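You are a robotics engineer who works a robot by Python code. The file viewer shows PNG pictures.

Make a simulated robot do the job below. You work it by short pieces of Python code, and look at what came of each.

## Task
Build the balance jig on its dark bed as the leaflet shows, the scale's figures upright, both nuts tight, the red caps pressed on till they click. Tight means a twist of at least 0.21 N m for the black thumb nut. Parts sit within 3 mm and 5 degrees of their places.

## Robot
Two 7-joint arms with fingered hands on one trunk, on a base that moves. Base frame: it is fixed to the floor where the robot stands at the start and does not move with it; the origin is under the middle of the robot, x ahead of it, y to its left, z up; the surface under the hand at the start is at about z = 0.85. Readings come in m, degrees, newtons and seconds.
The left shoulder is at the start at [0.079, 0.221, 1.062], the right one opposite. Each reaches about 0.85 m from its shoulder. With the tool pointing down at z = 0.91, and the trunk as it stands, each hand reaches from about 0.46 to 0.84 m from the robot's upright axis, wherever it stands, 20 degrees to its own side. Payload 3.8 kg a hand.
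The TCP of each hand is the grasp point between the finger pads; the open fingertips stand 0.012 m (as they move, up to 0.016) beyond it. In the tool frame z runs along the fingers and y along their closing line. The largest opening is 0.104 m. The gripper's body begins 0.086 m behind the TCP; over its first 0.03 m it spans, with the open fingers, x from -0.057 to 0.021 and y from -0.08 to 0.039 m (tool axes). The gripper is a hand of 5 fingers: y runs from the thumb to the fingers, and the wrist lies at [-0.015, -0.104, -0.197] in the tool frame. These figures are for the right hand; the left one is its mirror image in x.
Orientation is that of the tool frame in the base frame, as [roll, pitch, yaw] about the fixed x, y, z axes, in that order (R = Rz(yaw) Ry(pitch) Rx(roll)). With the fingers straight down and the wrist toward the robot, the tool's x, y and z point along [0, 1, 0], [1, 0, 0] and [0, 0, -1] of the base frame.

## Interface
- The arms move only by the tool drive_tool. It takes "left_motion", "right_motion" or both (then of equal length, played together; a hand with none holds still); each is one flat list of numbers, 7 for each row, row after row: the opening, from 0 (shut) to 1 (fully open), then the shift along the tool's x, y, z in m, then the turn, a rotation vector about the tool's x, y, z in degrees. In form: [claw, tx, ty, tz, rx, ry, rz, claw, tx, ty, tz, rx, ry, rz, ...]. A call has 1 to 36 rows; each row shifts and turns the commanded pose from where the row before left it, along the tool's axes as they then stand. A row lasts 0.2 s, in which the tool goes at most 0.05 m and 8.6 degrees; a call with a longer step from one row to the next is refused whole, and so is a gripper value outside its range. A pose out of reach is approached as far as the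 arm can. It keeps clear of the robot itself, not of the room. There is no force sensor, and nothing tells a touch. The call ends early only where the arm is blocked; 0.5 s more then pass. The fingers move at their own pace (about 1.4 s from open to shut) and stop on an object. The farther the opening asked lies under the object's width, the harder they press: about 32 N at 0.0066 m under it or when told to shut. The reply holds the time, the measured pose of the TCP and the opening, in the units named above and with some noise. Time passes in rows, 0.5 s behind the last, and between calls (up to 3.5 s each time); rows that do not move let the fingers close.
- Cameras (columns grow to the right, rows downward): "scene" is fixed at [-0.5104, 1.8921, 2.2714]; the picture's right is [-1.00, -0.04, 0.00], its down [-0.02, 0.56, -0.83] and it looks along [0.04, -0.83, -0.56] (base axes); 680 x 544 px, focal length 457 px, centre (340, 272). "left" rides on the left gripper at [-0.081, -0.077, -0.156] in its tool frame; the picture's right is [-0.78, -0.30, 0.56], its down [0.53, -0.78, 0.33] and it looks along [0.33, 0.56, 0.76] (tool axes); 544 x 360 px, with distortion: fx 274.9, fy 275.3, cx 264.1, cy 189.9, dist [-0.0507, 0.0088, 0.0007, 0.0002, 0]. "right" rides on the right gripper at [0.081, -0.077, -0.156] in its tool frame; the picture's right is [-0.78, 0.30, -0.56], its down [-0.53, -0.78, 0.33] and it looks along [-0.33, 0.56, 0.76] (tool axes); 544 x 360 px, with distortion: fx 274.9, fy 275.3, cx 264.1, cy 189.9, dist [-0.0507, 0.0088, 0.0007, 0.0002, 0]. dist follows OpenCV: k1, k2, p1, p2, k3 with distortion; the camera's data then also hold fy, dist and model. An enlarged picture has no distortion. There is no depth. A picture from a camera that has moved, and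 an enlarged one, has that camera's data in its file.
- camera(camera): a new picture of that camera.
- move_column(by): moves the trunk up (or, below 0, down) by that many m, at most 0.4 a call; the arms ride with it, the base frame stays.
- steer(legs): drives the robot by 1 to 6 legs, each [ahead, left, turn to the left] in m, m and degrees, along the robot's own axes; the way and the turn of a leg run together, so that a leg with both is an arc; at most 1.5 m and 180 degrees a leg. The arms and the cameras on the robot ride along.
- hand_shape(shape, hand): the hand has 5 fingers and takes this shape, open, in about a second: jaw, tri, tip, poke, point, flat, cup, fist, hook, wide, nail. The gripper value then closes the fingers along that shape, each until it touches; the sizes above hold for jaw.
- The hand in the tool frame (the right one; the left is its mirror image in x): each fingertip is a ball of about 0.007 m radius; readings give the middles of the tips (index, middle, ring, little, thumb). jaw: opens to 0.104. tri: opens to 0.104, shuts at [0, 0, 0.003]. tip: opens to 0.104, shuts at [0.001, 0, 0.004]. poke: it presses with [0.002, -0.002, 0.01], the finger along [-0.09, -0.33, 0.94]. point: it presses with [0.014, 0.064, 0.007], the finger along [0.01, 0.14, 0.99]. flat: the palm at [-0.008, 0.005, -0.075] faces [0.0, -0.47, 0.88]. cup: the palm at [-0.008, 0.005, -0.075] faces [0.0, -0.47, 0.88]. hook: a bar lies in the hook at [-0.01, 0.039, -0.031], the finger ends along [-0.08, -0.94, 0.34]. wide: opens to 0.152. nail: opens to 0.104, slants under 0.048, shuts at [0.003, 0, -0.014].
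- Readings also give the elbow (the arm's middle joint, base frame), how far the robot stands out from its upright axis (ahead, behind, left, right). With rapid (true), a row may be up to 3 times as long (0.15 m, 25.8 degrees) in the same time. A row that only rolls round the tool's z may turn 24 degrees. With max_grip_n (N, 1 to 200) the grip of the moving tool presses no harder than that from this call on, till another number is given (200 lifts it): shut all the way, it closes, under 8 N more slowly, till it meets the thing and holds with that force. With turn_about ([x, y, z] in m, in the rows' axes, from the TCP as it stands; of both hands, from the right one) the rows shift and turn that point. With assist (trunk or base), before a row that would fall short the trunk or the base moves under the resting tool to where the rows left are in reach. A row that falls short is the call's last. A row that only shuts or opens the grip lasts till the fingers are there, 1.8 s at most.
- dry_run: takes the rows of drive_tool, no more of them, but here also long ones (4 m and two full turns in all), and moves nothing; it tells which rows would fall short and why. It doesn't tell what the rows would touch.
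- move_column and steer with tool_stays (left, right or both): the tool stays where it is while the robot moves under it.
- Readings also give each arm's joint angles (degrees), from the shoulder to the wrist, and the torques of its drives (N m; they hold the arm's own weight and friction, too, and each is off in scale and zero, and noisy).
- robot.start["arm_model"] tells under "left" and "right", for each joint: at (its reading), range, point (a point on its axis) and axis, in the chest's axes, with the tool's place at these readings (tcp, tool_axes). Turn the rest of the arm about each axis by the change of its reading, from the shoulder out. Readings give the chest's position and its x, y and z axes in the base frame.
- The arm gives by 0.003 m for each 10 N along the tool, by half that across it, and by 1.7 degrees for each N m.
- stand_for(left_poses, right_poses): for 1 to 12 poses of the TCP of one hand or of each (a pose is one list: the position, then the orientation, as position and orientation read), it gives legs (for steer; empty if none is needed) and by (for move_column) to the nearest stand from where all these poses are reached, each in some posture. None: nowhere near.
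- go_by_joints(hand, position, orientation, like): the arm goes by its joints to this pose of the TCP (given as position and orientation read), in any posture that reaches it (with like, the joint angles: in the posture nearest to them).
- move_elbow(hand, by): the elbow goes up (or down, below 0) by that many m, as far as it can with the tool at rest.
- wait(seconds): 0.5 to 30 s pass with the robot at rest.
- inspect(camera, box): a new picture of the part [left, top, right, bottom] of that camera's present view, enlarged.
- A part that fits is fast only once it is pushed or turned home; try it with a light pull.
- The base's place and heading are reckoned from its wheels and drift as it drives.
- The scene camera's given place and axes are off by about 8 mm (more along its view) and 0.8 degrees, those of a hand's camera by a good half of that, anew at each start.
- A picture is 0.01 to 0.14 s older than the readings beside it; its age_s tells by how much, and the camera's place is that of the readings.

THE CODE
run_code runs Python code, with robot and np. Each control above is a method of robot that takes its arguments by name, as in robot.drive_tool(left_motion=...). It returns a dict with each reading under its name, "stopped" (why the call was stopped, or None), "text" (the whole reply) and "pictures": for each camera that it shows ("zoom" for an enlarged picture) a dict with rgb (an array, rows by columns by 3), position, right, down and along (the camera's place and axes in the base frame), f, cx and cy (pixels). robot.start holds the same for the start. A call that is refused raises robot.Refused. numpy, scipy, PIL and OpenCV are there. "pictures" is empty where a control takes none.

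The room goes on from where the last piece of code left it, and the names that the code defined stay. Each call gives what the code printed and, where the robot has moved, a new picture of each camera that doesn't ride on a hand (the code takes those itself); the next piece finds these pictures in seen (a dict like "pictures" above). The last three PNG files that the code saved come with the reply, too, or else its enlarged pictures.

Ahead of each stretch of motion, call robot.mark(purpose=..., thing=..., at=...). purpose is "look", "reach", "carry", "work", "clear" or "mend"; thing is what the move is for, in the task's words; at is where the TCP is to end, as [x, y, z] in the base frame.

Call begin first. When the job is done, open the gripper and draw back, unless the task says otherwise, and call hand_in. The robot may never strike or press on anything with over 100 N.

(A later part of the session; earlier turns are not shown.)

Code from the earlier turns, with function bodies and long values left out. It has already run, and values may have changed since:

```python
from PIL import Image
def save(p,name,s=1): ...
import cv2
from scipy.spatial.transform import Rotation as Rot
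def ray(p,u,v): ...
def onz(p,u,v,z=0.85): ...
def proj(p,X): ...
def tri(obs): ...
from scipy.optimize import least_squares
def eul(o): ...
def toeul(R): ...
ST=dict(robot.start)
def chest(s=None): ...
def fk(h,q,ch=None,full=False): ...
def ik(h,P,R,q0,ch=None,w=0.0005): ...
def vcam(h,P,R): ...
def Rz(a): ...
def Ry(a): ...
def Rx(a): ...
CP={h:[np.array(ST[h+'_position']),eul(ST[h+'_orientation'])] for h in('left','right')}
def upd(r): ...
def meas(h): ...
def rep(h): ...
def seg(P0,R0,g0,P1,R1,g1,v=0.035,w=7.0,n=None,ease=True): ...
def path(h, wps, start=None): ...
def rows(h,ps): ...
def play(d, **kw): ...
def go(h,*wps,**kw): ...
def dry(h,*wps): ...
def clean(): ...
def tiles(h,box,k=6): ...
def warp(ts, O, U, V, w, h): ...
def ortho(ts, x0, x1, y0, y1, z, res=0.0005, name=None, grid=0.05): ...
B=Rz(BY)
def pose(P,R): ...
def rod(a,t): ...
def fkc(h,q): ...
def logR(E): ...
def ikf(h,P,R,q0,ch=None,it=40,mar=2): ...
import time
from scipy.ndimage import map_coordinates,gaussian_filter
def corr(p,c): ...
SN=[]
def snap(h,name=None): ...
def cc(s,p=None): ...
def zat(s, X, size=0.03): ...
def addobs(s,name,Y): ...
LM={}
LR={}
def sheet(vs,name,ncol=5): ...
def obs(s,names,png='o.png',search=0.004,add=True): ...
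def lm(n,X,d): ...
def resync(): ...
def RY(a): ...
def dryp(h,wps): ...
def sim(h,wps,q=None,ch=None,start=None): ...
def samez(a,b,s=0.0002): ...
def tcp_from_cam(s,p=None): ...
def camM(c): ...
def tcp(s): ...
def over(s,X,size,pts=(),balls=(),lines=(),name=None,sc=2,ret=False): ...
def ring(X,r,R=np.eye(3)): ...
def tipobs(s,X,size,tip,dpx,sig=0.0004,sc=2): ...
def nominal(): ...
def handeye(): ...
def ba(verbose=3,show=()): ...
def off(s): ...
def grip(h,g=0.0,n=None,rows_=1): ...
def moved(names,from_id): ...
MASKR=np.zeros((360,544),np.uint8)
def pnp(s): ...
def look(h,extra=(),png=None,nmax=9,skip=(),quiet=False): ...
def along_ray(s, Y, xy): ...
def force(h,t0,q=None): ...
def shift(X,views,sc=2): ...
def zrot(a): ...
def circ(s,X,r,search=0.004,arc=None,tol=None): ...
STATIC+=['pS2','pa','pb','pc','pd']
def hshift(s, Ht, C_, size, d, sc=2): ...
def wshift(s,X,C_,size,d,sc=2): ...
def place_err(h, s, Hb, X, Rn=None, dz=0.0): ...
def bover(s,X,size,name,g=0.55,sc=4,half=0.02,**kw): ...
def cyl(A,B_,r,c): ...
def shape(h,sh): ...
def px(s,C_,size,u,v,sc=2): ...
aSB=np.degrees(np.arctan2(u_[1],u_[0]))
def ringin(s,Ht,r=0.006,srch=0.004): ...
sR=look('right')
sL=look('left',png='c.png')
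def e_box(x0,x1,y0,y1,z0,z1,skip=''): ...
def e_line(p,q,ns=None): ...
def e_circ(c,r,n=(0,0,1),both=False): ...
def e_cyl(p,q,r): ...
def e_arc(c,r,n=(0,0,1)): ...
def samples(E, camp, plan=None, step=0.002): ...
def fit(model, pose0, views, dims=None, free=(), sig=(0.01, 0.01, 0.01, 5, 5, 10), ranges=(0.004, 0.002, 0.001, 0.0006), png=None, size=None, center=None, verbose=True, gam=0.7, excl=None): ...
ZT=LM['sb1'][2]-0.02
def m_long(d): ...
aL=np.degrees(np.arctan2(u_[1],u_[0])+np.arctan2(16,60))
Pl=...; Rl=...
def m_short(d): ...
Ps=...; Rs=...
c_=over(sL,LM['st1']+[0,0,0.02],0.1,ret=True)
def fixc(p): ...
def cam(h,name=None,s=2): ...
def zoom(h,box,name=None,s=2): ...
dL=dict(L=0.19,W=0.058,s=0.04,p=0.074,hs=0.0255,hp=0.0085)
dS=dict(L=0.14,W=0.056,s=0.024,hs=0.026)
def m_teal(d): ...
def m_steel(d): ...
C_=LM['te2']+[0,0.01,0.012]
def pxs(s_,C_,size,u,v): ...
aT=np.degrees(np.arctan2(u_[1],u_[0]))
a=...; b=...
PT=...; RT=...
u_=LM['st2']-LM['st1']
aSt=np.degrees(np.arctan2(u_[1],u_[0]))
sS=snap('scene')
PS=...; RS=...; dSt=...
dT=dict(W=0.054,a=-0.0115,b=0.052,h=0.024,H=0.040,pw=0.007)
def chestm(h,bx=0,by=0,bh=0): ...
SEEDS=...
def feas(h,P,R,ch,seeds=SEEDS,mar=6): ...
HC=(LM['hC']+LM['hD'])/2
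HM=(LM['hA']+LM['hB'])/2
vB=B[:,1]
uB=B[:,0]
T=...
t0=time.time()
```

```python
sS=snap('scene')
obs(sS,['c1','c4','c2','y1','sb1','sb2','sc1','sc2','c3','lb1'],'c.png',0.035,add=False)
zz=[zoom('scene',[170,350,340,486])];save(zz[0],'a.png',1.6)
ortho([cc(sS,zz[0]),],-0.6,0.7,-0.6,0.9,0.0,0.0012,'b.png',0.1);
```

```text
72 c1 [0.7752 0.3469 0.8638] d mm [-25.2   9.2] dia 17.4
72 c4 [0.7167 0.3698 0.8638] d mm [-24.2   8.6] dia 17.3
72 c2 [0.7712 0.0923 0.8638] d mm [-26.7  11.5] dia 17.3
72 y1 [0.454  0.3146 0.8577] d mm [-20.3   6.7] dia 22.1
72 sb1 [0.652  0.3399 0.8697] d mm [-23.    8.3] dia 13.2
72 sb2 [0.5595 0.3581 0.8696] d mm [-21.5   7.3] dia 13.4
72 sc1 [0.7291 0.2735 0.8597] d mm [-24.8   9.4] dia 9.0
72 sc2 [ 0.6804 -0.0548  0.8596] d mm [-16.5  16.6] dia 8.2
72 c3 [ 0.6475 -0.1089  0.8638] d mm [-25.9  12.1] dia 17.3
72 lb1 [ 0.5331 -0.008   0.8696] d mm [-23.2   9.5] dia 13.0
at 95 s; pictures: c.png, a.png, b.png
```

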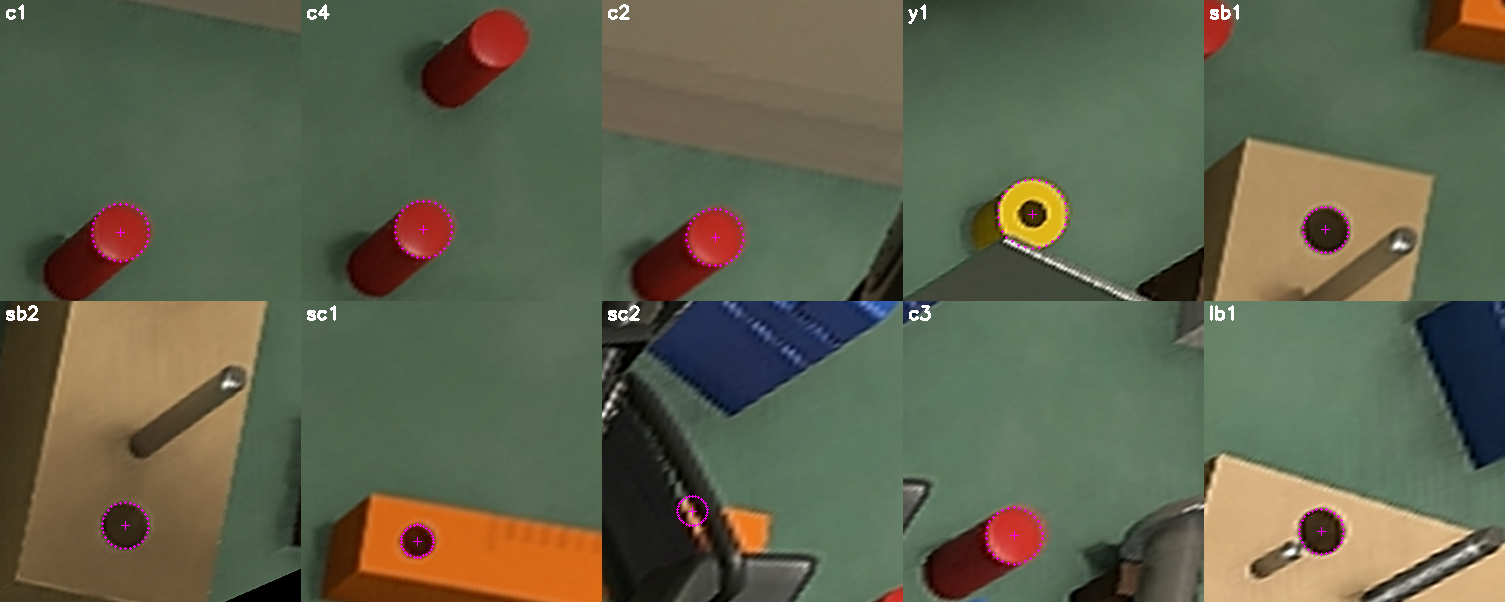

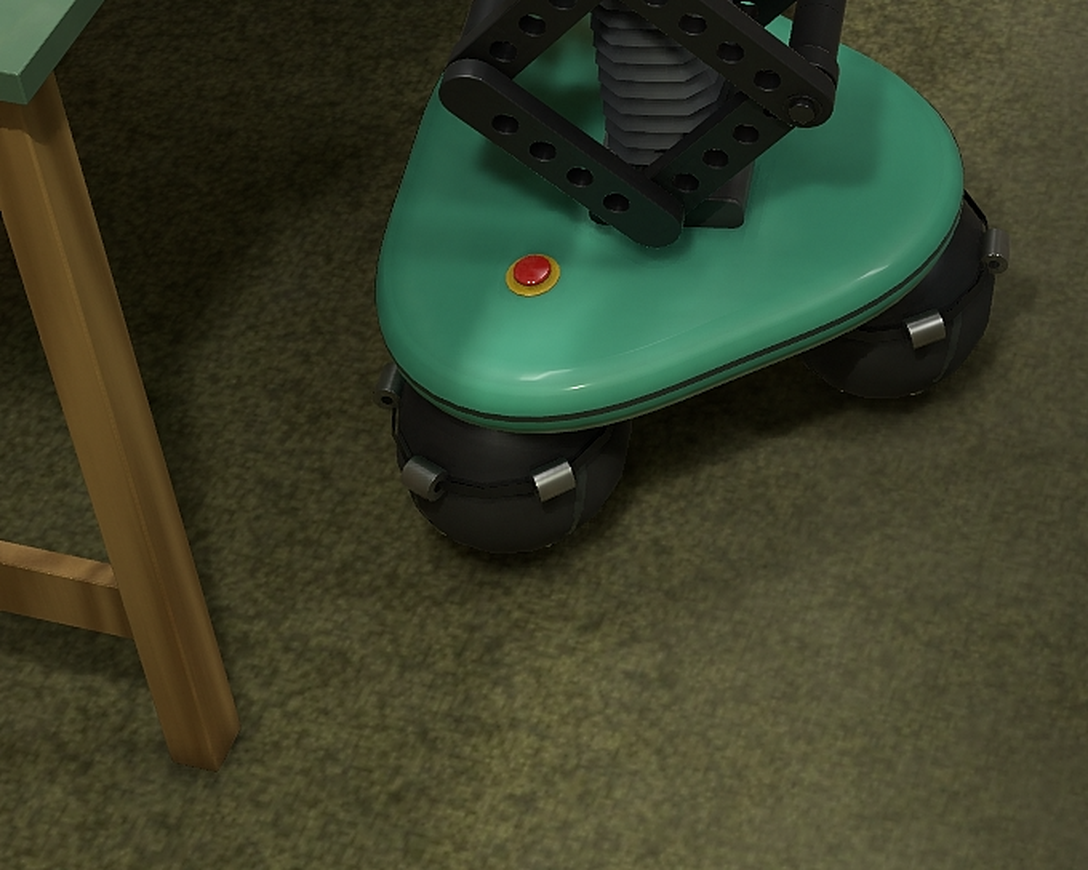

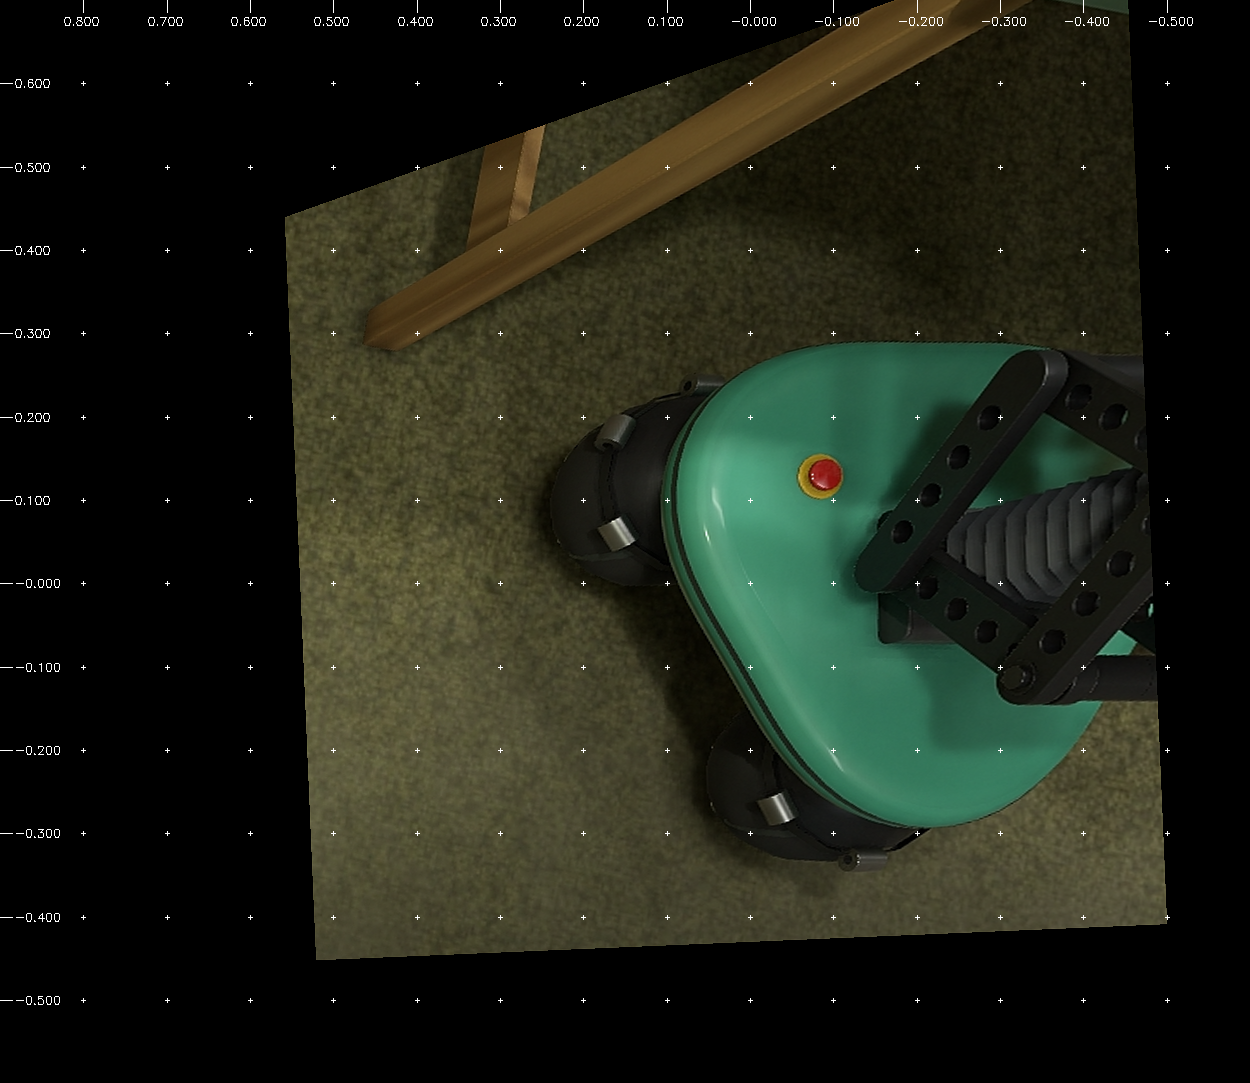

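```python
def sim2(h,wps,ch,q,start,quiet=False):
    P,R=start;mx=0;out=[]
    for P1,ps in wps:
        P1=np.array(P1,float);worst=0
        if np.isscalar(ps) and np.isscalar(R): ps_=[(P+(P1-P)*t,RY(R+(ps-R)*t)) for t in np.linspace(0,1,int(max(np.linalg.norm(P1-P)/0.04,abs(ps-R)/8))+2)[1:]]
        for p,r in ps_:
            q,e=ikf(h,p,r,q,ch,mar=1);worst=max(worst,e)
        P,R=P1,ps;mx=max(mx,worst);out.append((ps,q.round().astype(int).tolist(),round(worst,3)))
    if not quiet:
        for o in out: print('   ',o)
    return q,mx
up=np.array([0,0,0.07])
teP=np.array([0.636,0.046,0.872]);teH=HC+vB*0.087+[0,0,0.042];stP=np.array([0.421,0.346,0.90]);stH=HC-vB*0.087+[0,0,0.07];lbP=np.array([0.523,-0.07,0.866]);lbH=HC+[0,0,0.016]
for dv,du,hh in[(0.25,0,0.14),(0.28,-0.01,0.14),(0.28,-0.01,0.18)]:
    b=vB*dv+uB*du;ch=chestm(hh,b[0],b[1],0);print('stand',dv,du,hh,b)
    q,mx=sim2('right',[(lbP+up,-17),(lbP,-17),(lbP+up,-17),(lbH+up,-11),(lbH,-11),(lbH+up,-11),(teP+up,-105),(teP,-105),(teP+up,-105),(teH+up*.6,79),(teH,79),(stP+up,-25),(stP,-25),(stH+up*.6,-101),(stH,-101)],ch,np.array(ST['right_joint angles']),(CP['right'][0]+b+[0,0,hh-.14],45))
    q,mx=sim2('left',[([0.628,0.341,0.93],-101),([0.628,0.341,0.866],-101),(HM+[0,0,.07],-101),(HM+[0,0,.016],-101)],ch,np.array(ST['left_joint angles']),(CP['left'][0]+b+[0,0,hh-.14],-75))
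```

```text
stand 0.25 0 0.14 [0.0468 0.2456 0.    ]
    (-17, [-40, 116, 23, 121, 50, -49, 88], np.float64(0.0))
    (-17, [-55, 121, 25, 116, 38, -45, 101], np.float64(0.0))
    (-17, [-40, 117, 22, 121, 50, -49, 89], np.float64(0.0))
    (-11, [-52, 30, 73, 123, 76, -70, -16], np.float64(0.0))
    (-11, [-51, 27, 63, 118, 71, -61, -20], np.float64(0.0))
    (-11, [-53, 30, 73, 123, 76, -70, -16], np.float64(0.0))
    (-105, [-65, 146, 54, 88, 90, -87, 152], np.float64(0.089))
    (-105, [-65, 146, 46, 91, 90, -76, 155], np.float64(0.112))
    (-105, [-65, 146, 54, 88, 90, -87, 152], np.float64(0.1))
    (79, [-49, 54, 62, 107, 108, -99, -88], np.float64(0.069))
    (79, [-49, 54, 55, 105, 106, -94, -92], np.float64(0.0))
    (-25, [-65, 146, 69, 133, 63, -73, 126], np.float64(0.137))
    (-25, [-65, 146, 59, 133, 56, -65, 130], np.float64(0.157))
    (-101, [24, 136, -63, 119, 73, -52, 117], np.float64(0.133))
    (-101, [21, 130, -65, 117, 66, -51, 123], np.float64(0.0))
    (-101, [72, 19, -57, 47, 94, -86, -80], np.float64(0.0))
    (-101, [69, 15, -58, 39, 93, -82, -87], np.float64(0.0))
    (-101, [53, 36, -62, 120, 80, -73, -29], np.float64(0.0))
    (-101, [49, 37, -66, 117, 76, -68, -34], np.float64(0.0))
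stand 0.28 -0.01 0.14 [0.0426 0.2769 0.    ]
    (-17, [-36, 113, 18, 118, 52, -46, 82], np.float64(0.0))
    (-17, [-52, 118, 22, 113, 39, -41, 96], np.float64(0.0))
    (-17, [-36, 114, 17, 118, 52, -46, 83], np.float64(0.0))
    (-11, [21, 139, -79, 115, 39, 19, 71], np.float64(0.0))
    (-11, [31, 127, -88, 111, 40, 11, 62], np.float64(0.0))
    (-11, [21, 139, -79, 115, 40, 19, 71], np.float64(0.0))
    (-105, [84, 17, -84, 50, 54, -113, 133], np.float64(0.0))
    (-105, [78, 13, -86, 42, 52, -105, 133], np.float64(0.0))
    (-105, [84, 17, -84, 50, 54, -113, 133], np.float64(0.0))
    (79, [89, 116, -97, 100, 127, -83, -101], np.float64(0.0))
    (79, [88, 113, -103, 98, 128, -78, -106], np.float64(0.0))
    (-25, [82, 7, -89, 110, 47, -114, 120], np.float64(0.039))
    (-25, [77, 7, -97, 106, 41, -108, 122], np.float64(0.0))
    (-101, [92, 123, -95, 112, 51, -85, 94], np.float64(0.035))
    (-101, [92, 122, -102, 110, 49, -79, 98], np.float64(0.0))
    (-101, [73, 14, -57, 43, 93, -85, -79], np.float64(0.0))
    (-101, [70, 10, -58, 34, 92, -81, -87], np.float64(0.0))
    (-101, [55, 30, -65, 116, 78, -73, -27], np.float64(0.0))
    (-101, [51, 31, -68, 113, 74, -68, -31], np.float64(0.0))
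stand 0.28 -0.01 0.18 [0.0426 0.2769 0.    ]
    (-17, [13, 59, -19, 112, 33, -71, 49], np.float64(0.0))
    (-17, [10, 54, -23, 106, 26, -63, 49], np.float64(0.0))
    (-17, [13, 59, -19, 112, 33, -71, 49], np.float64(0.0))
    (-11, [-61, 38, 66, 112, 79, -57, -18], np.float64(0.0))
    (-11, [-58, 37, 55, 107, 76, -49, -22], np.float64(0.0))
    (-11, [-62, 38, 66, 112, 79, -57, -18], np.float64(0.0))
    (-105, [-65, 146, 44, 88, 92, -77, 150], np.float64(0.106))
    (-105, [-65, 146, 36, 91, 91, -66, 153], np.float64(0.134))
    (-105, [-65, 146, 44, 88, 92, -77, 150], np.float64(0.119))
    (79, [-15, 127, -49, 96, 6, 61, 36], np.float64(0.086))
    (79, [-19, 121, -45, 93, 4, 58, 35], np.float64(0.0))
    (-25, [18, -13, -51, 106, -34, -113, 60], np.float64(0.015))
    (-25, [13, -9, -52, 100, -33, -104, 66], np.float64(0.0))
    (-101, [-12, 32, 54, 109, 1, -103, 52], np.float64(0.011))
    (-101, [-13, 28, 52, 106, -1, -97, 55], np.float64(0.0))
    (-101, [73, 5, -58, 23, 93, -83, -91], np.float64(0.0))
    (-101, [68, 3, -59, 18, 93, -77, -97], np.float64(0.012))
    (-101, [50, 30, -67, 111, 76, -69, -32], np.float64(0.0))
    (-101, [46, 30, -70, 106, 73, -64, -37], np.float64(0.0))
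at 95 s; pictures: none, as the robot has not moved
```

```python
PARTS={'long':[Pl,Rl],'short':[Ps,Rs],'teal':[PT,RT],'steel':[PS,RS]}
SN[72]['obs']={}
robot.mark(purpose='reach',thing='short board',at=[0.628,0.341,0.866])
r=upd(robot.steer(legs=[[0.043,0.277,0]],tool_stays='left'));print(r['text'])
shape('left','tri');resync()
def reregister(first_id,search=0.012):
    # measure where the map lies in the drifted odometry frame, and move the map there
    global B,uB,vB,HC,HM
    A=[];Bq=[];out={}
    for h in('left','right'):
        s=snap(h);c=cc(s);out[h]=s;cand=[]
        for n in STATIC:
            q=LM[n]-c['position'];dep=q@c['along']
            if dep<0.05 or np.hypot(q@c['right'],q@c['down'])/dep>1.3 or LR[n]<0.003: continue
            u,v=proj(c,LM[n])[0]
            if not(15<u<529 and 15<v<345) or MASKR[int(v),int(np.clip(u if h=='right' else 528-u,0,543))] or -q[2]/np.linalg.norm(q)<0.45: continue
            r=circ(s,LM[n],LR[n],search)
            if r is not None and abs(r[1]-LR[n])<0.0006: A.append(LM[n][:2]);Bq.append(r[0][:2]);print(h,n,((r[0]-LM[n])*1000).round(1)[:2])
    A=np.array(A);Bq=np.array(Bq)
    so=least_squares(lambda x:np.r_[((A@Rz(x[2])[:2,:2].T+x[:2]-Bq)/0.001).ravel(),x[2]/1.0],[*np.median(Bq-A,0),0],loss='cauchy');x=so.x;print('drift',x)
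    movemap(x,first_id);return out
def movemap(x,first_id):
    global B,uB,vB,HC,HM
    Rm=Rz(x[2]);t=np.array([x[0],x[1],0])
    for n in LM: LM[n]=Rm@LM[n]+t
    for k,v in PARTS.items(): PARTS[k]=[Rm@v[0]+t,Rm@v[1]]
    for s in SN[:first_id]:
        if s['h']=='scene': continue
        for p in {id(p):p for p in [s['p']]+s['z']}.values():
            p['position']=Rm@p['position']+t
            for k in('right','down','along'): p[k]=Rm@p[k]
        for k in('rd','cmd','fk'): s[k]=[Rm@s[k][0]+t,Rm@s[k][1]]
    B=Rm@B;uB,vB=B[:,0],B[:,1];HC=(LM['hC']+LM['hD'])/2;HM=(LM['hA']+LM['hB'])/2
for n in('y2','dC'): STATIC.remove(n)
STATIC.append('te1');LM['te1']=LM['te1~5'].copy()
o=reregister(len(SN));save(o['left']['p'],'l.png',2);save(o['right']['p'],'r.png',2)
```

```text
time: 101.7
left_position: [0.5278, 0.2796, 0.9801]
left_orientation: [179.9, 0.1, 15.0]
left_width: 0.0637
left_shape: tip
left_fingertips: [[0.0005, 0.0387, 0.0041], [0.0089, -0.0048, -0.0469], [0.0239, -0.0075, -0.0552], [0.036, -0.0081, -0.0617], [0.0002, -0.0386, 0.0036]]
left_joint angles: [65.0, 31.7, -59.3, 96.5, 79.1, -70.8, -20.5]
left_joint torques: [14.44, 0.65, 7.58, 2.7, 0.15, 0.66, 0.01]
left_elbow: [0.3107, 0.6347, 1.0986]
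right_position: [0.3699, -0.0221, 0.9899]
right_orientation: [-179.8, -0.1, 135.2]
right_width: 0.0503
right_shape: tri
right_fingertips: [[0.0092, 0.0331, 0.0039], [-0.0089, 0.034, 0.0042], [-0.0249, -0.0072, -0.0552], [-0.0357, -0.0088, -0.0619], [-0.0005, -0.0343, 0.0039]]
right_joint angles: [35.3, 119.0, -47.7, 136.8, 121.6, -30.4, -35.6]
right_joint torques: [2.12, 9.19, 7.14, -1.41, 0.24, 0.36, -0.18]
right_elbow: [0.028, -0.2098, 1.3295]
trunk travel left (down, up): [-0.289, 0.167]
robot x, y, heading: [0.0404, 0.2791, -0.2]
stands out: [0.552, 0.344, 0.43, 0.561]
chest position: [0.0347, 0.2772, 1.2191]
chest axes: [[0.9972, 0.0002, -0.075], [-0.0002, 1.0, 0.0004], [0.075, -0.0004, 0.9972]]
[[-0.008, 0.0579, 0.0033], [0.0088, 0.0559, 0.0044], [0.0239, -0.0075, -0.0552], [0.036, -0.0081, -0.0617], [-0.0003, -0.0598, 0.0025]] 0.1026
left n1 [-0.3  6.9]
left te2 [-0.2  7.5]
left c1 [-1.5  7.6]
left c3 [0.3 7.8]
left sb1 [-1.   7.2]
left sb2 [-0.9  7. ]
left sc2 [0.1 7.9]
left lb1 [0.3 7.1]
left y1 [-0.6  6.6]
left st1 [-0.7  6.4]
right n1 [-0.7  4.9]
right n2 [-0.3  5.3]
right sb1 [-0.8  5.7]
right sb2 [-1.1  5.5]
right sc1 [-0.4  5.8]
right y1 [-1.2  5.2]
drift [0.0001 0.0051 0.1681]
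at 103 s; pictures: scene, l.png, r.png
```

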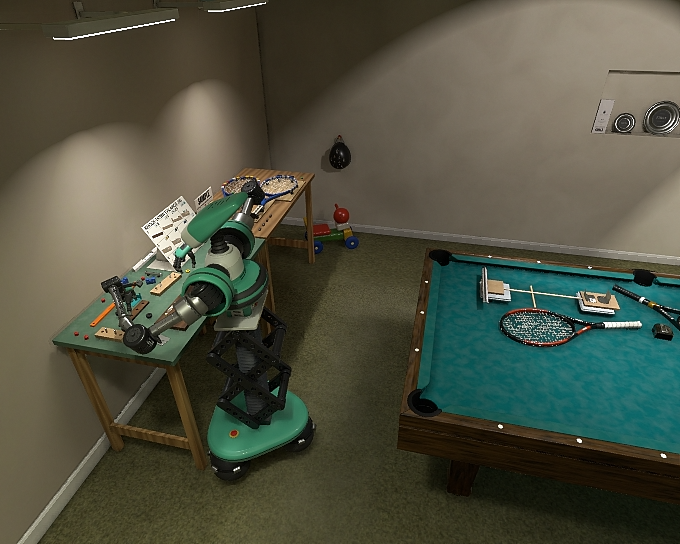

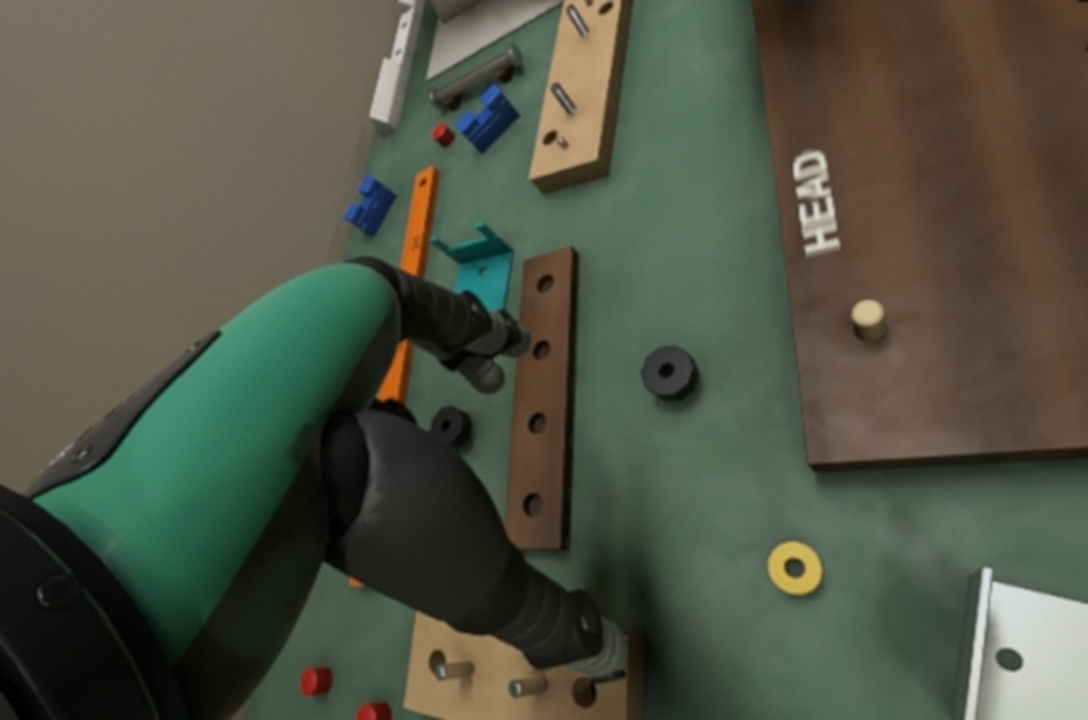

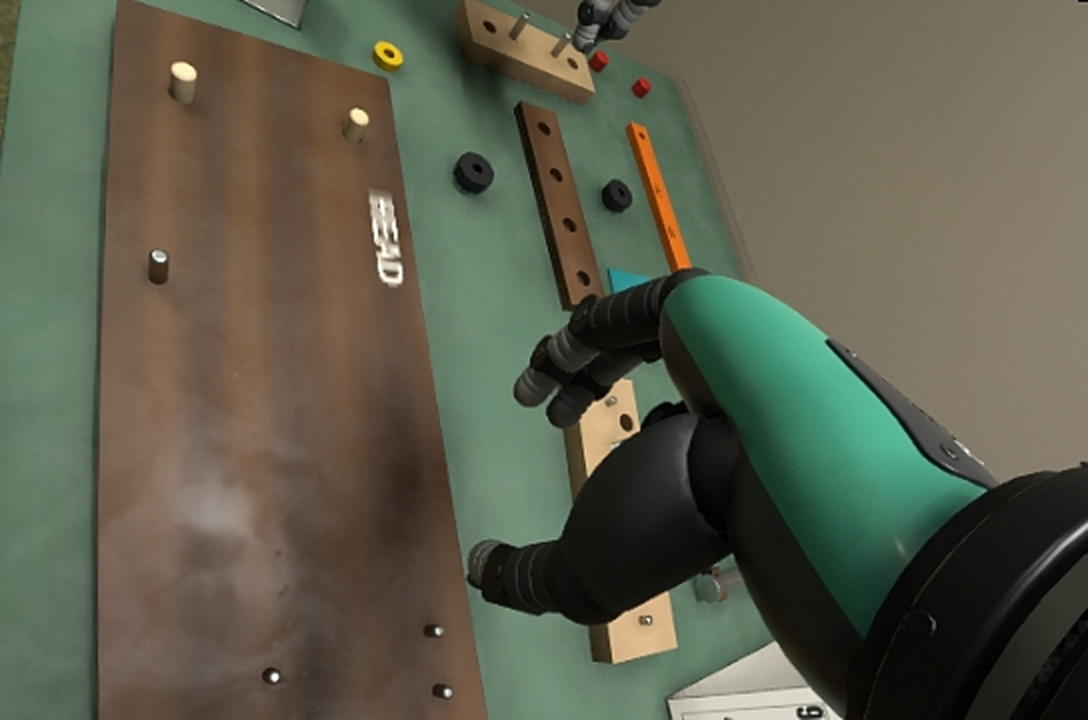

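```python
sL=look('left');sR=look('right')
lm('dB',[*LM['hB'][:2],ZT+0.0382],0.012);LM['dA']=np.array([*LM['hA'][:2],ZT+0.0382])
obs(sL,['dA'],None,0.003)
for n,(u,v) in dict(pc=(435,630),pd=(444,691),pa=(271,676)).items():
    if n!='pa': LM[n]=onz(cc(sR),u/2,v/2,LM['pa'][2])
obs(sR,['dA','dB','pa','pc','pd','pS1'],'a.png',0.002)
samez('dA','dB',0.0001);samez('dA','dC',0.0001)
ba(2,show=['dA','dB','hA','hB','pa','pc','pd','pS1','pS2'])
s7=SN[7];P6,R6=tcp(SN[6]);t=s7['z']
def ontool(pxv,P,R,axis,val):
    o,d=ray(*pxv);o=R.T@(o-P);d=R.T@d;return o+d*(val-o[axis])/d[axis]
t=min(s7['z'],key=lambda t:np.linalg.norm(proj(cc(s7,t),P6)[0]-[272,180]))
print('ring joint',ontool((cc(s7,t),745/2,100/2),P6,R6,0,0.017),' index DIP',ontool((cc(s7,t),680/2,522/2),P6,R6,0,-0.017),' index PIP',ontool((cc(s7,t),807/2,450/2),P6,R6,0,-0.018))
Image.fromarray(t['rgb']).resize((1088,720)).save('b.png')
```

```text
snap 75 left used {'y1': 0.06, 'st1': 0.03, 'sb2': 0.05, 'n1': 0.06, 'sb1': 0.1, 'te2': 0.12, 'c1': 0.04, 'lb1': 0.08, 'sc2': 0.03} dropped [] 
   tcp [0.5285 0.2819 0.98  ] -cmd mm [-0.2  0.6 -1. ] deg [-0.01 -0.06  0.03] -rd [-0.2  0.6 -1. ]
snap 76 right used {'pa': 0.06, 'n1': 0.12, 'y1': 0.13, 'n2': 0.16, 'sb2': 0.14, 'sb1': 0.04, 'sc1': 0.03} dropped ['pS1'] 
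   tcp [ 0.3691 -0.0205  0.991 ] -cmd mm [-0.8  1.3  0.9] deg [0.05 0.01 0.01] -rd [-0.8  1.3  0.9]
75 dA [0.412  0.2209 0.8879] d mm [-0.2  0.1] dia 12.0
76 dA [0.4122 0.2216 0.8879] d mm [-0.   0.7] dia 12.1
76 dB [0.3177 0.2386 0.8879] d mm [-0.2  0.1] dia 12.0
76 pa [ 0.2897 -0.0642  0.8852] d mm [0. 0.] dia 2.7
76 pc [ 0.3632 -0.0777  0.8852] d mm [ 1.4 -0.6] dia 3.3
76 pd [ 0.3581 -0.1054  0.8852] d mm [ 1.3 -1.2] dia 3.2
76 pS1 [0.2865 0.1261 0.8927] d mm [-0.7  0.3] dia 4.2
BA rms 0.053 mm bad: []
left mm [-3.   2.9  1.5] +- [0.2 0.2 0.5] deg [-0.36  0.18 -0.2 ]
right mm [ 0.6  1.9 -6.8] +- [0.2 0.3 0.6] deg [-0.12 -0.23  0.24]
 snap 75 left 10 tcp [0.5286 0.2819 0.98  ] -cmd mm [-0.1  0.6 -1. ] deg [-0.01 -0.05  0.03] -rd [-0.1  0.6 -1. ]
 snap 76 right 12 tcp [ 0.3692 -0.0205  0.9909] -cmd mm [-0.7  1.3  0.8] deg [0.06 0.01 0.  ] -rd [-0.7  1.3  0.8]
   dA [0.412  0.2211 0.8884] [0.3 0.2 0.5]
   dB [0.3177 0.2382 0.8884] [0.4 0.3 0.5]
   hA [0.4122 0.2209 0.8716] [0.3 0.2 0.5]
   hB [0.3178 0.2385 0.8716] [0.4 0.2 0.5]
   pa [ 0.2898 -0.0641  0.885 ] [0.4 0.3 0.5]
   pc [ 0.3634 -0.0776  0.885 ] [0.4 0.3 0.5]
   pd [ 0.3583 -0.1052  0.885 ] [0.4 0.3 0.5]
   pS1 [0.2867 0.126  0.893 ] [0.4 0.3 0.5]
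   pS2 [ 0.2242 -0.2085  0.8929] [0.4 0.3 0.5]
ring joint [ 0.017  -0.0009 -0.0401]  index DIP [-0.017   0.0291 -0.0103]  index PIP [-0.018   0.0366 -0.034 ]
at 103 s; pictures: a.png, b.png
```

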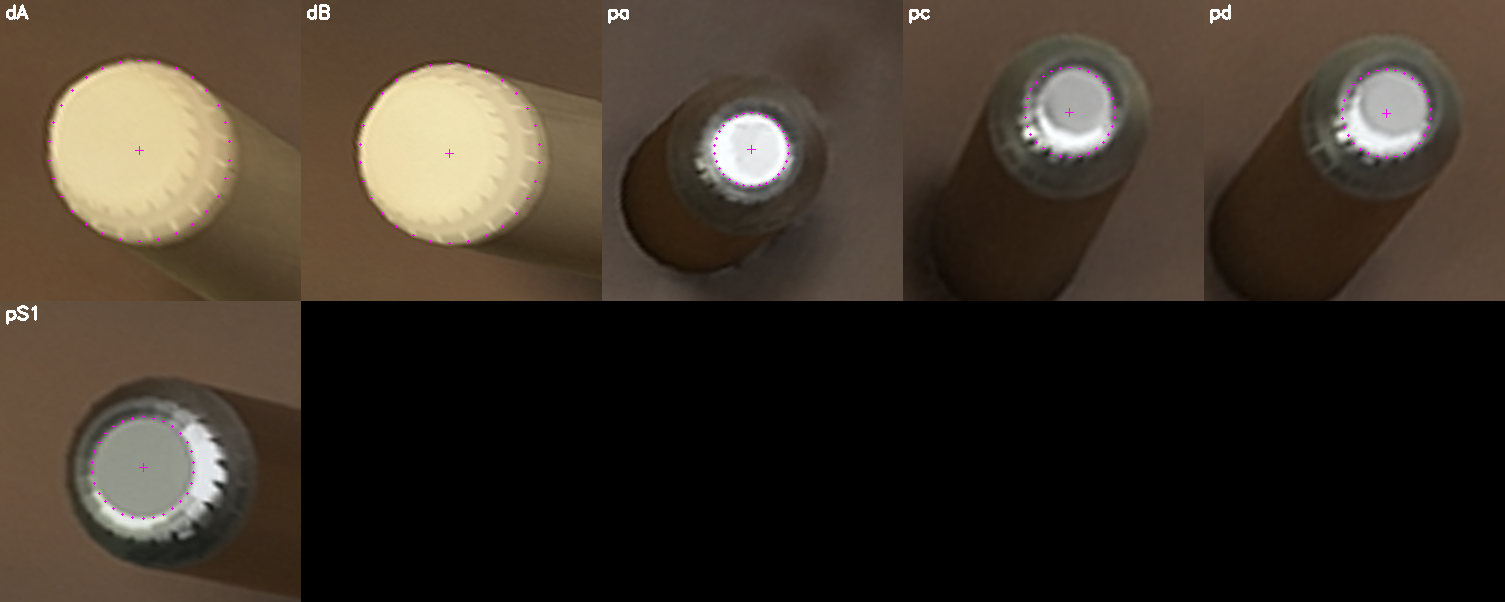

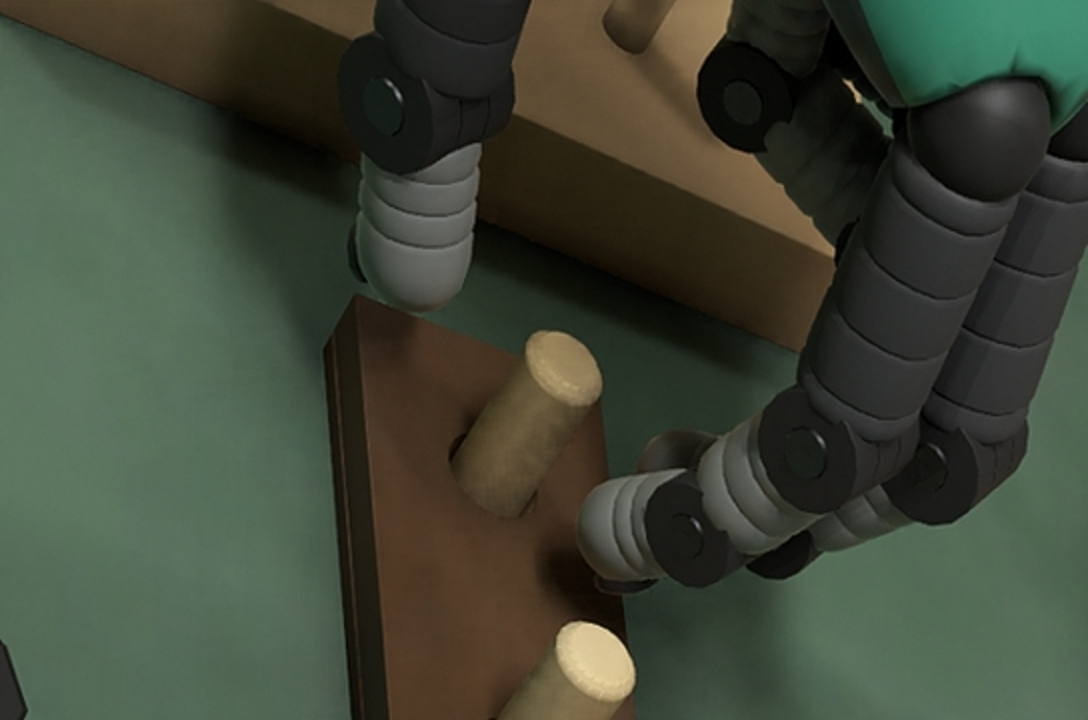

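```python
for n in('pc','pd'): sR['obs'].pop(n)
STATIC+=['dA','dB']
Ps,Rs=PARTS['short'];Ps=Ps.copy();Ps[2]=ZT;aSB=toeul(Rs)[2];Rg=RY(aSB-90)
tg=Ps+[0,0,0.0178]+np.array([0.0005,0,0])
pl=path('left',[dict(P=tg+[-0.01,-0.005,0.055],R=Rg,g=0.70,n=5),dict(P=tg+[0,0,0.02],n=2),dict(P=tg,n=2)])
u_=LM['hA']-LM['hB'];aH=np.degrees(np.arctan2(u_[1],u_[0]))
dryp('left',[(p,r) for p,r,g in pl]+[(tg+[0,0,0.06],Rg),(HM+[0,0,0.06],RY(aH-90)),(HM+[0,0,0.018],RY(aH-90))])
play({'left':pl})
sL=look('left',skip=['sb1']);P,R=tcp(sL);print('board in tool',R.T@(Ps-P),Rot.from_matrix(R.T@Rs).as_euler('xyz',degrees=True))
save(sL['p'],'l.png',2)
```

```text
left every row is in reach
left 
left t 105.0 P [0.6266 0.3474 0.8668] o [-179.9, -0.2, -11.2] err mm [-0.8 -0.5 -0.7] deg [ 0.1 -0.2  0.1] w 0.0727 q [70.0, 11.0, -58.0, 35.0, 92.0, -81.0, -87.0]
snap 77 left used {'sb2': 0.03, 'y1': 0.03, 'n1': 0.05} dropped [] 
   tcp [0.6278 0.3481 0.8666] -cmd mm [ 0.4  0.2 -0.9] deg [ 0.03 -0.22  0.03] -rd [ 1.2  0.7 -0.2]
board in tool [-0.0009  0.0004  0.0169] [179.9488  -0.224    0.0272]
at 105 s; pictures: scene, l.png
```

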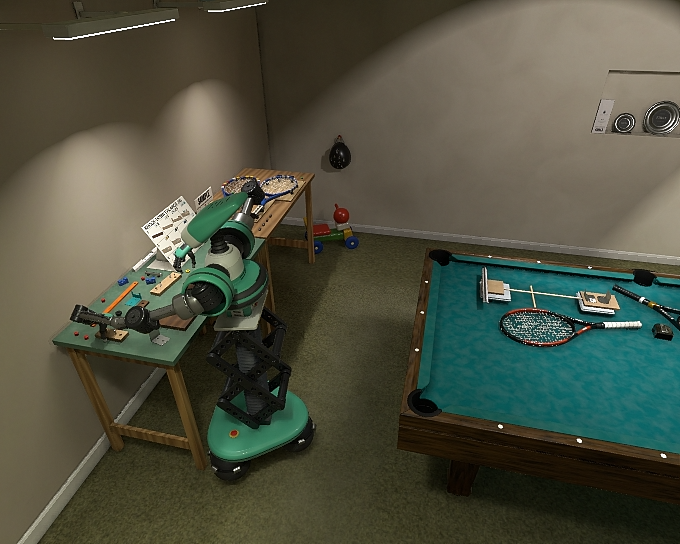

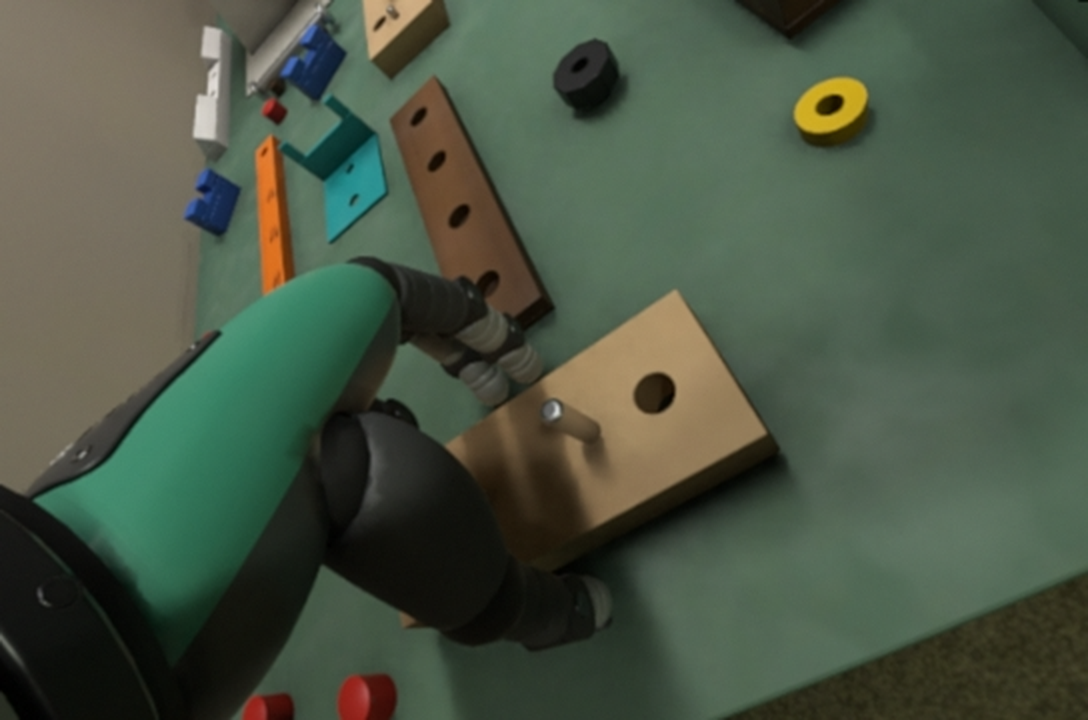

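```python
for n in('sb1','sb2'): STATIC.remove(n)
Hp,Hr=R.T@(Ps-P),R.T@Rs
grip('left',0.0,20);print(ST['left_fingertips'])
robot.mark(purpose='carry',thing='short board',at=(HM+[0,0,0.017]).tolist())
go('left',dict(d=[0,0,0.008],n=1),dict(d=[0,0,0.04],n=3))
sL=look('left');sR=look('right',quiet=True);P,R=tcp(sL)
def handmask(s_,c,Xw):
    if s_['h']=='scene': return np.zeros(len(Xw),bool)
    uv=proj(cc(s_),Xw);u=uv[:,0] if s_['h']=='right' else 528-uv[:,0]
    return HM_[np.clip(uv[:,1],0,359).astype(int),np.clip(u,0,543).astype(int)]>0
HM_=np.zeros((360,544),np.uint8);cv2.fillPoly(HM_,[np.array([(330,135),(350,128),(544,225),(544,360),(380,360),(365,275),(300,300),(275,270),(300,220),(325,195)],np.int32)],1)
Pp,Rp,_=fit(m_short,(P+R@Hp,R@Hr),[sL,sR],dS,sig=(.003,.003,.003,4,4,4),png='a.png',excl=handmask,size=0.12)
Hp,Hr=R.T@(Pp-P),R.T@Rp;print(Hp)
```

```text
left t 106.7 P [0.6266 0.3474 0.8668] o [-179.9, -0.2, -11.2] err mm [-0.8 -0.5 -0.7] deg [ 0.1 -0.2  0.1] w 0.0488 q [70.0, 11.0, -58.0, 35.0, 92.0, -81.0, -87.0]
[[-0.0094, 0.031, 0.0046], [0.0087, 0.0312, 0.0047], [0.0246, -0.0073, -0.06], [0.0355, -0.0072, -0.0666], [-0.0002, -0.0341, 0.0028]]
left t 108.0 P [0.6272 0.3465 0.916 ] o [-179.9, -0.2, -11.2] err mm [-0.2 -1.4  0.5] deg [ 0.1 -0.2  0.1] w 0.0474 q [72.0, 14.0, -56.0, 43.0, 91.0, -85.0, -80.0]
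snap 78 left used {'y1': 0.06, 'c4': 0.03, 'n1': 0.06, 'te1': 0.04, 'te2': 0.03} dropped [] 
   tcp [0.6278 0.3475 0.9146] -cmd mm [ 0.3 -0.4 -0.9] deg [ 0.01 -0.26  0.04] -rd [ 0.6  1.  -1.4]
fit P [0.6275 0.3494 0.8969] rpy [ -0.48  -0.65 -11.89] moved mm [ 0.5  2.1 -0.7] deg [-0.6 -0.5 -0.6] sd [0.05 0.07 0.11] [0.13 0.09 0.05] {}
[-0.0007 -0.0018  0.0177]
at 108 s; pictures: scene, a.png
```

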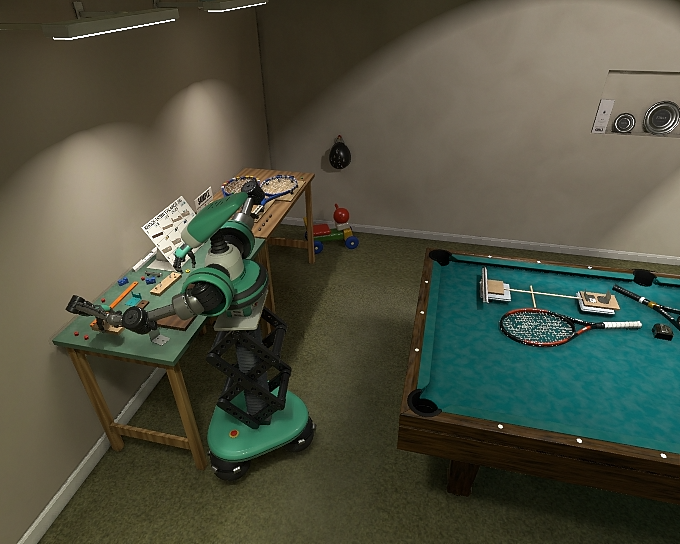

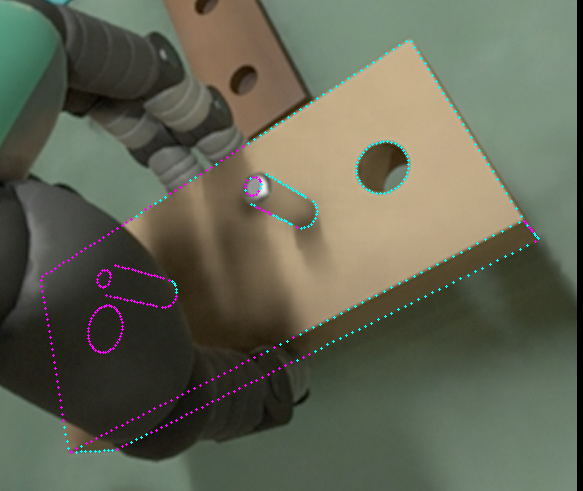

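```python
def cmd_for(h,s,Hp,Hr,Pt,Rt_):
    # command that puts the held part at (Pt,Rt_), from snapshot s
    P,R=tcp(s);Rtrue=Rt_@Hr.T;Ptrue=np.array(Pt)-Rtrue@Hp
    return s['cmd'][0]+Ptrue-P,Rtrue@R.T@s['cmd'][1]
DM=(LM['dA']+LM['dB'])/2;u_=LM['dA']-LM['dB'];aH=np.degrees(np.arctan2(u_[1],u_[0]));ZB=ZT+0.022
PSH=np.array([*((DM+HM)/2)[:2],ZB]);RSH=Rz(aH)
Pn,Rn=cmd_for('left',sL,Hp,Hr,PSH+[0,0,0.023],RSH)
go('left',dict(P=CP['left'][0]+[-0.06,-0.045,0.03],n=2,ease=False),dict(P=Pn+[0.01,0.003,0.025],R=Rn,n=6,ease=False),dict(P=Pn+[0,0,0.008],n=2),dict(P=Pn,n=2))
sL=look('left',skip=['dA','dB']);sR=look('right',skip=['dA','dB']);P,R=tcp(sL)
Pp,Rp,_=fit(m_short,(P+R@Hp,R@Hr),[sL,sR],dS,sig=(.003,.003,.003,4,4,4),png='a.png',excl=handmask,size=0.12)
Hp,Hr=R.T@(Pp-P),R.T@Rp
print('err',(Pp-PSH)*1000,toeul(Rp)-[0,0,aH]);save(sL['p'],'l.png',2)
```

```text
left t 110.8 P [0.3649 0.2273 0.9116] o [-179.7, 0.8, -9.7] err mm [-0.2 -0.7 -1.6] deg [-0.2  0.2 -0.1] w 0.0465 q [54.0, 32.0, -67.0, 115.0, 76.0, -70.0, -27.0]
snap 80 left used {'pS1': 0.01, 'n1': 0.01} dropped [] 
   tcp [0.3648 0.2284 0.9123] -cmd mm [-0.4  0.3 -0.9] deg [-0.06  0.07 -0.12] -rd [-0.1  1.1  0.7]
snap 81 right used {'pa': 0.02, 'pS1': 0.11, 'n1': 0.06, 'y1': 0.26, 'n2': 0.02, 'sc1': 0.07} dropped [] 
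   tcp [ 0.3692 -0.0206  0.9908] -cmd mm [-0.7  1.2  0.7] deg [0.06 0.01 0.01] -rd [-0.8  1.2  0.8]
fit P [0.3638 0.2305 0.8951] rpy [ 0.45  0.06 -9.56] moved mm [-0.3  0.1  0.4] deg [ 0.5 -0.4  0.8] sd [0.02 0.04 0.03] [0.07 0.03 0.03] {}
err [-1.1543  0.8548 23.3952] [0.4464 0.0552 0.6747]
at 111 s; pictures: scene, a.png, l.png
```

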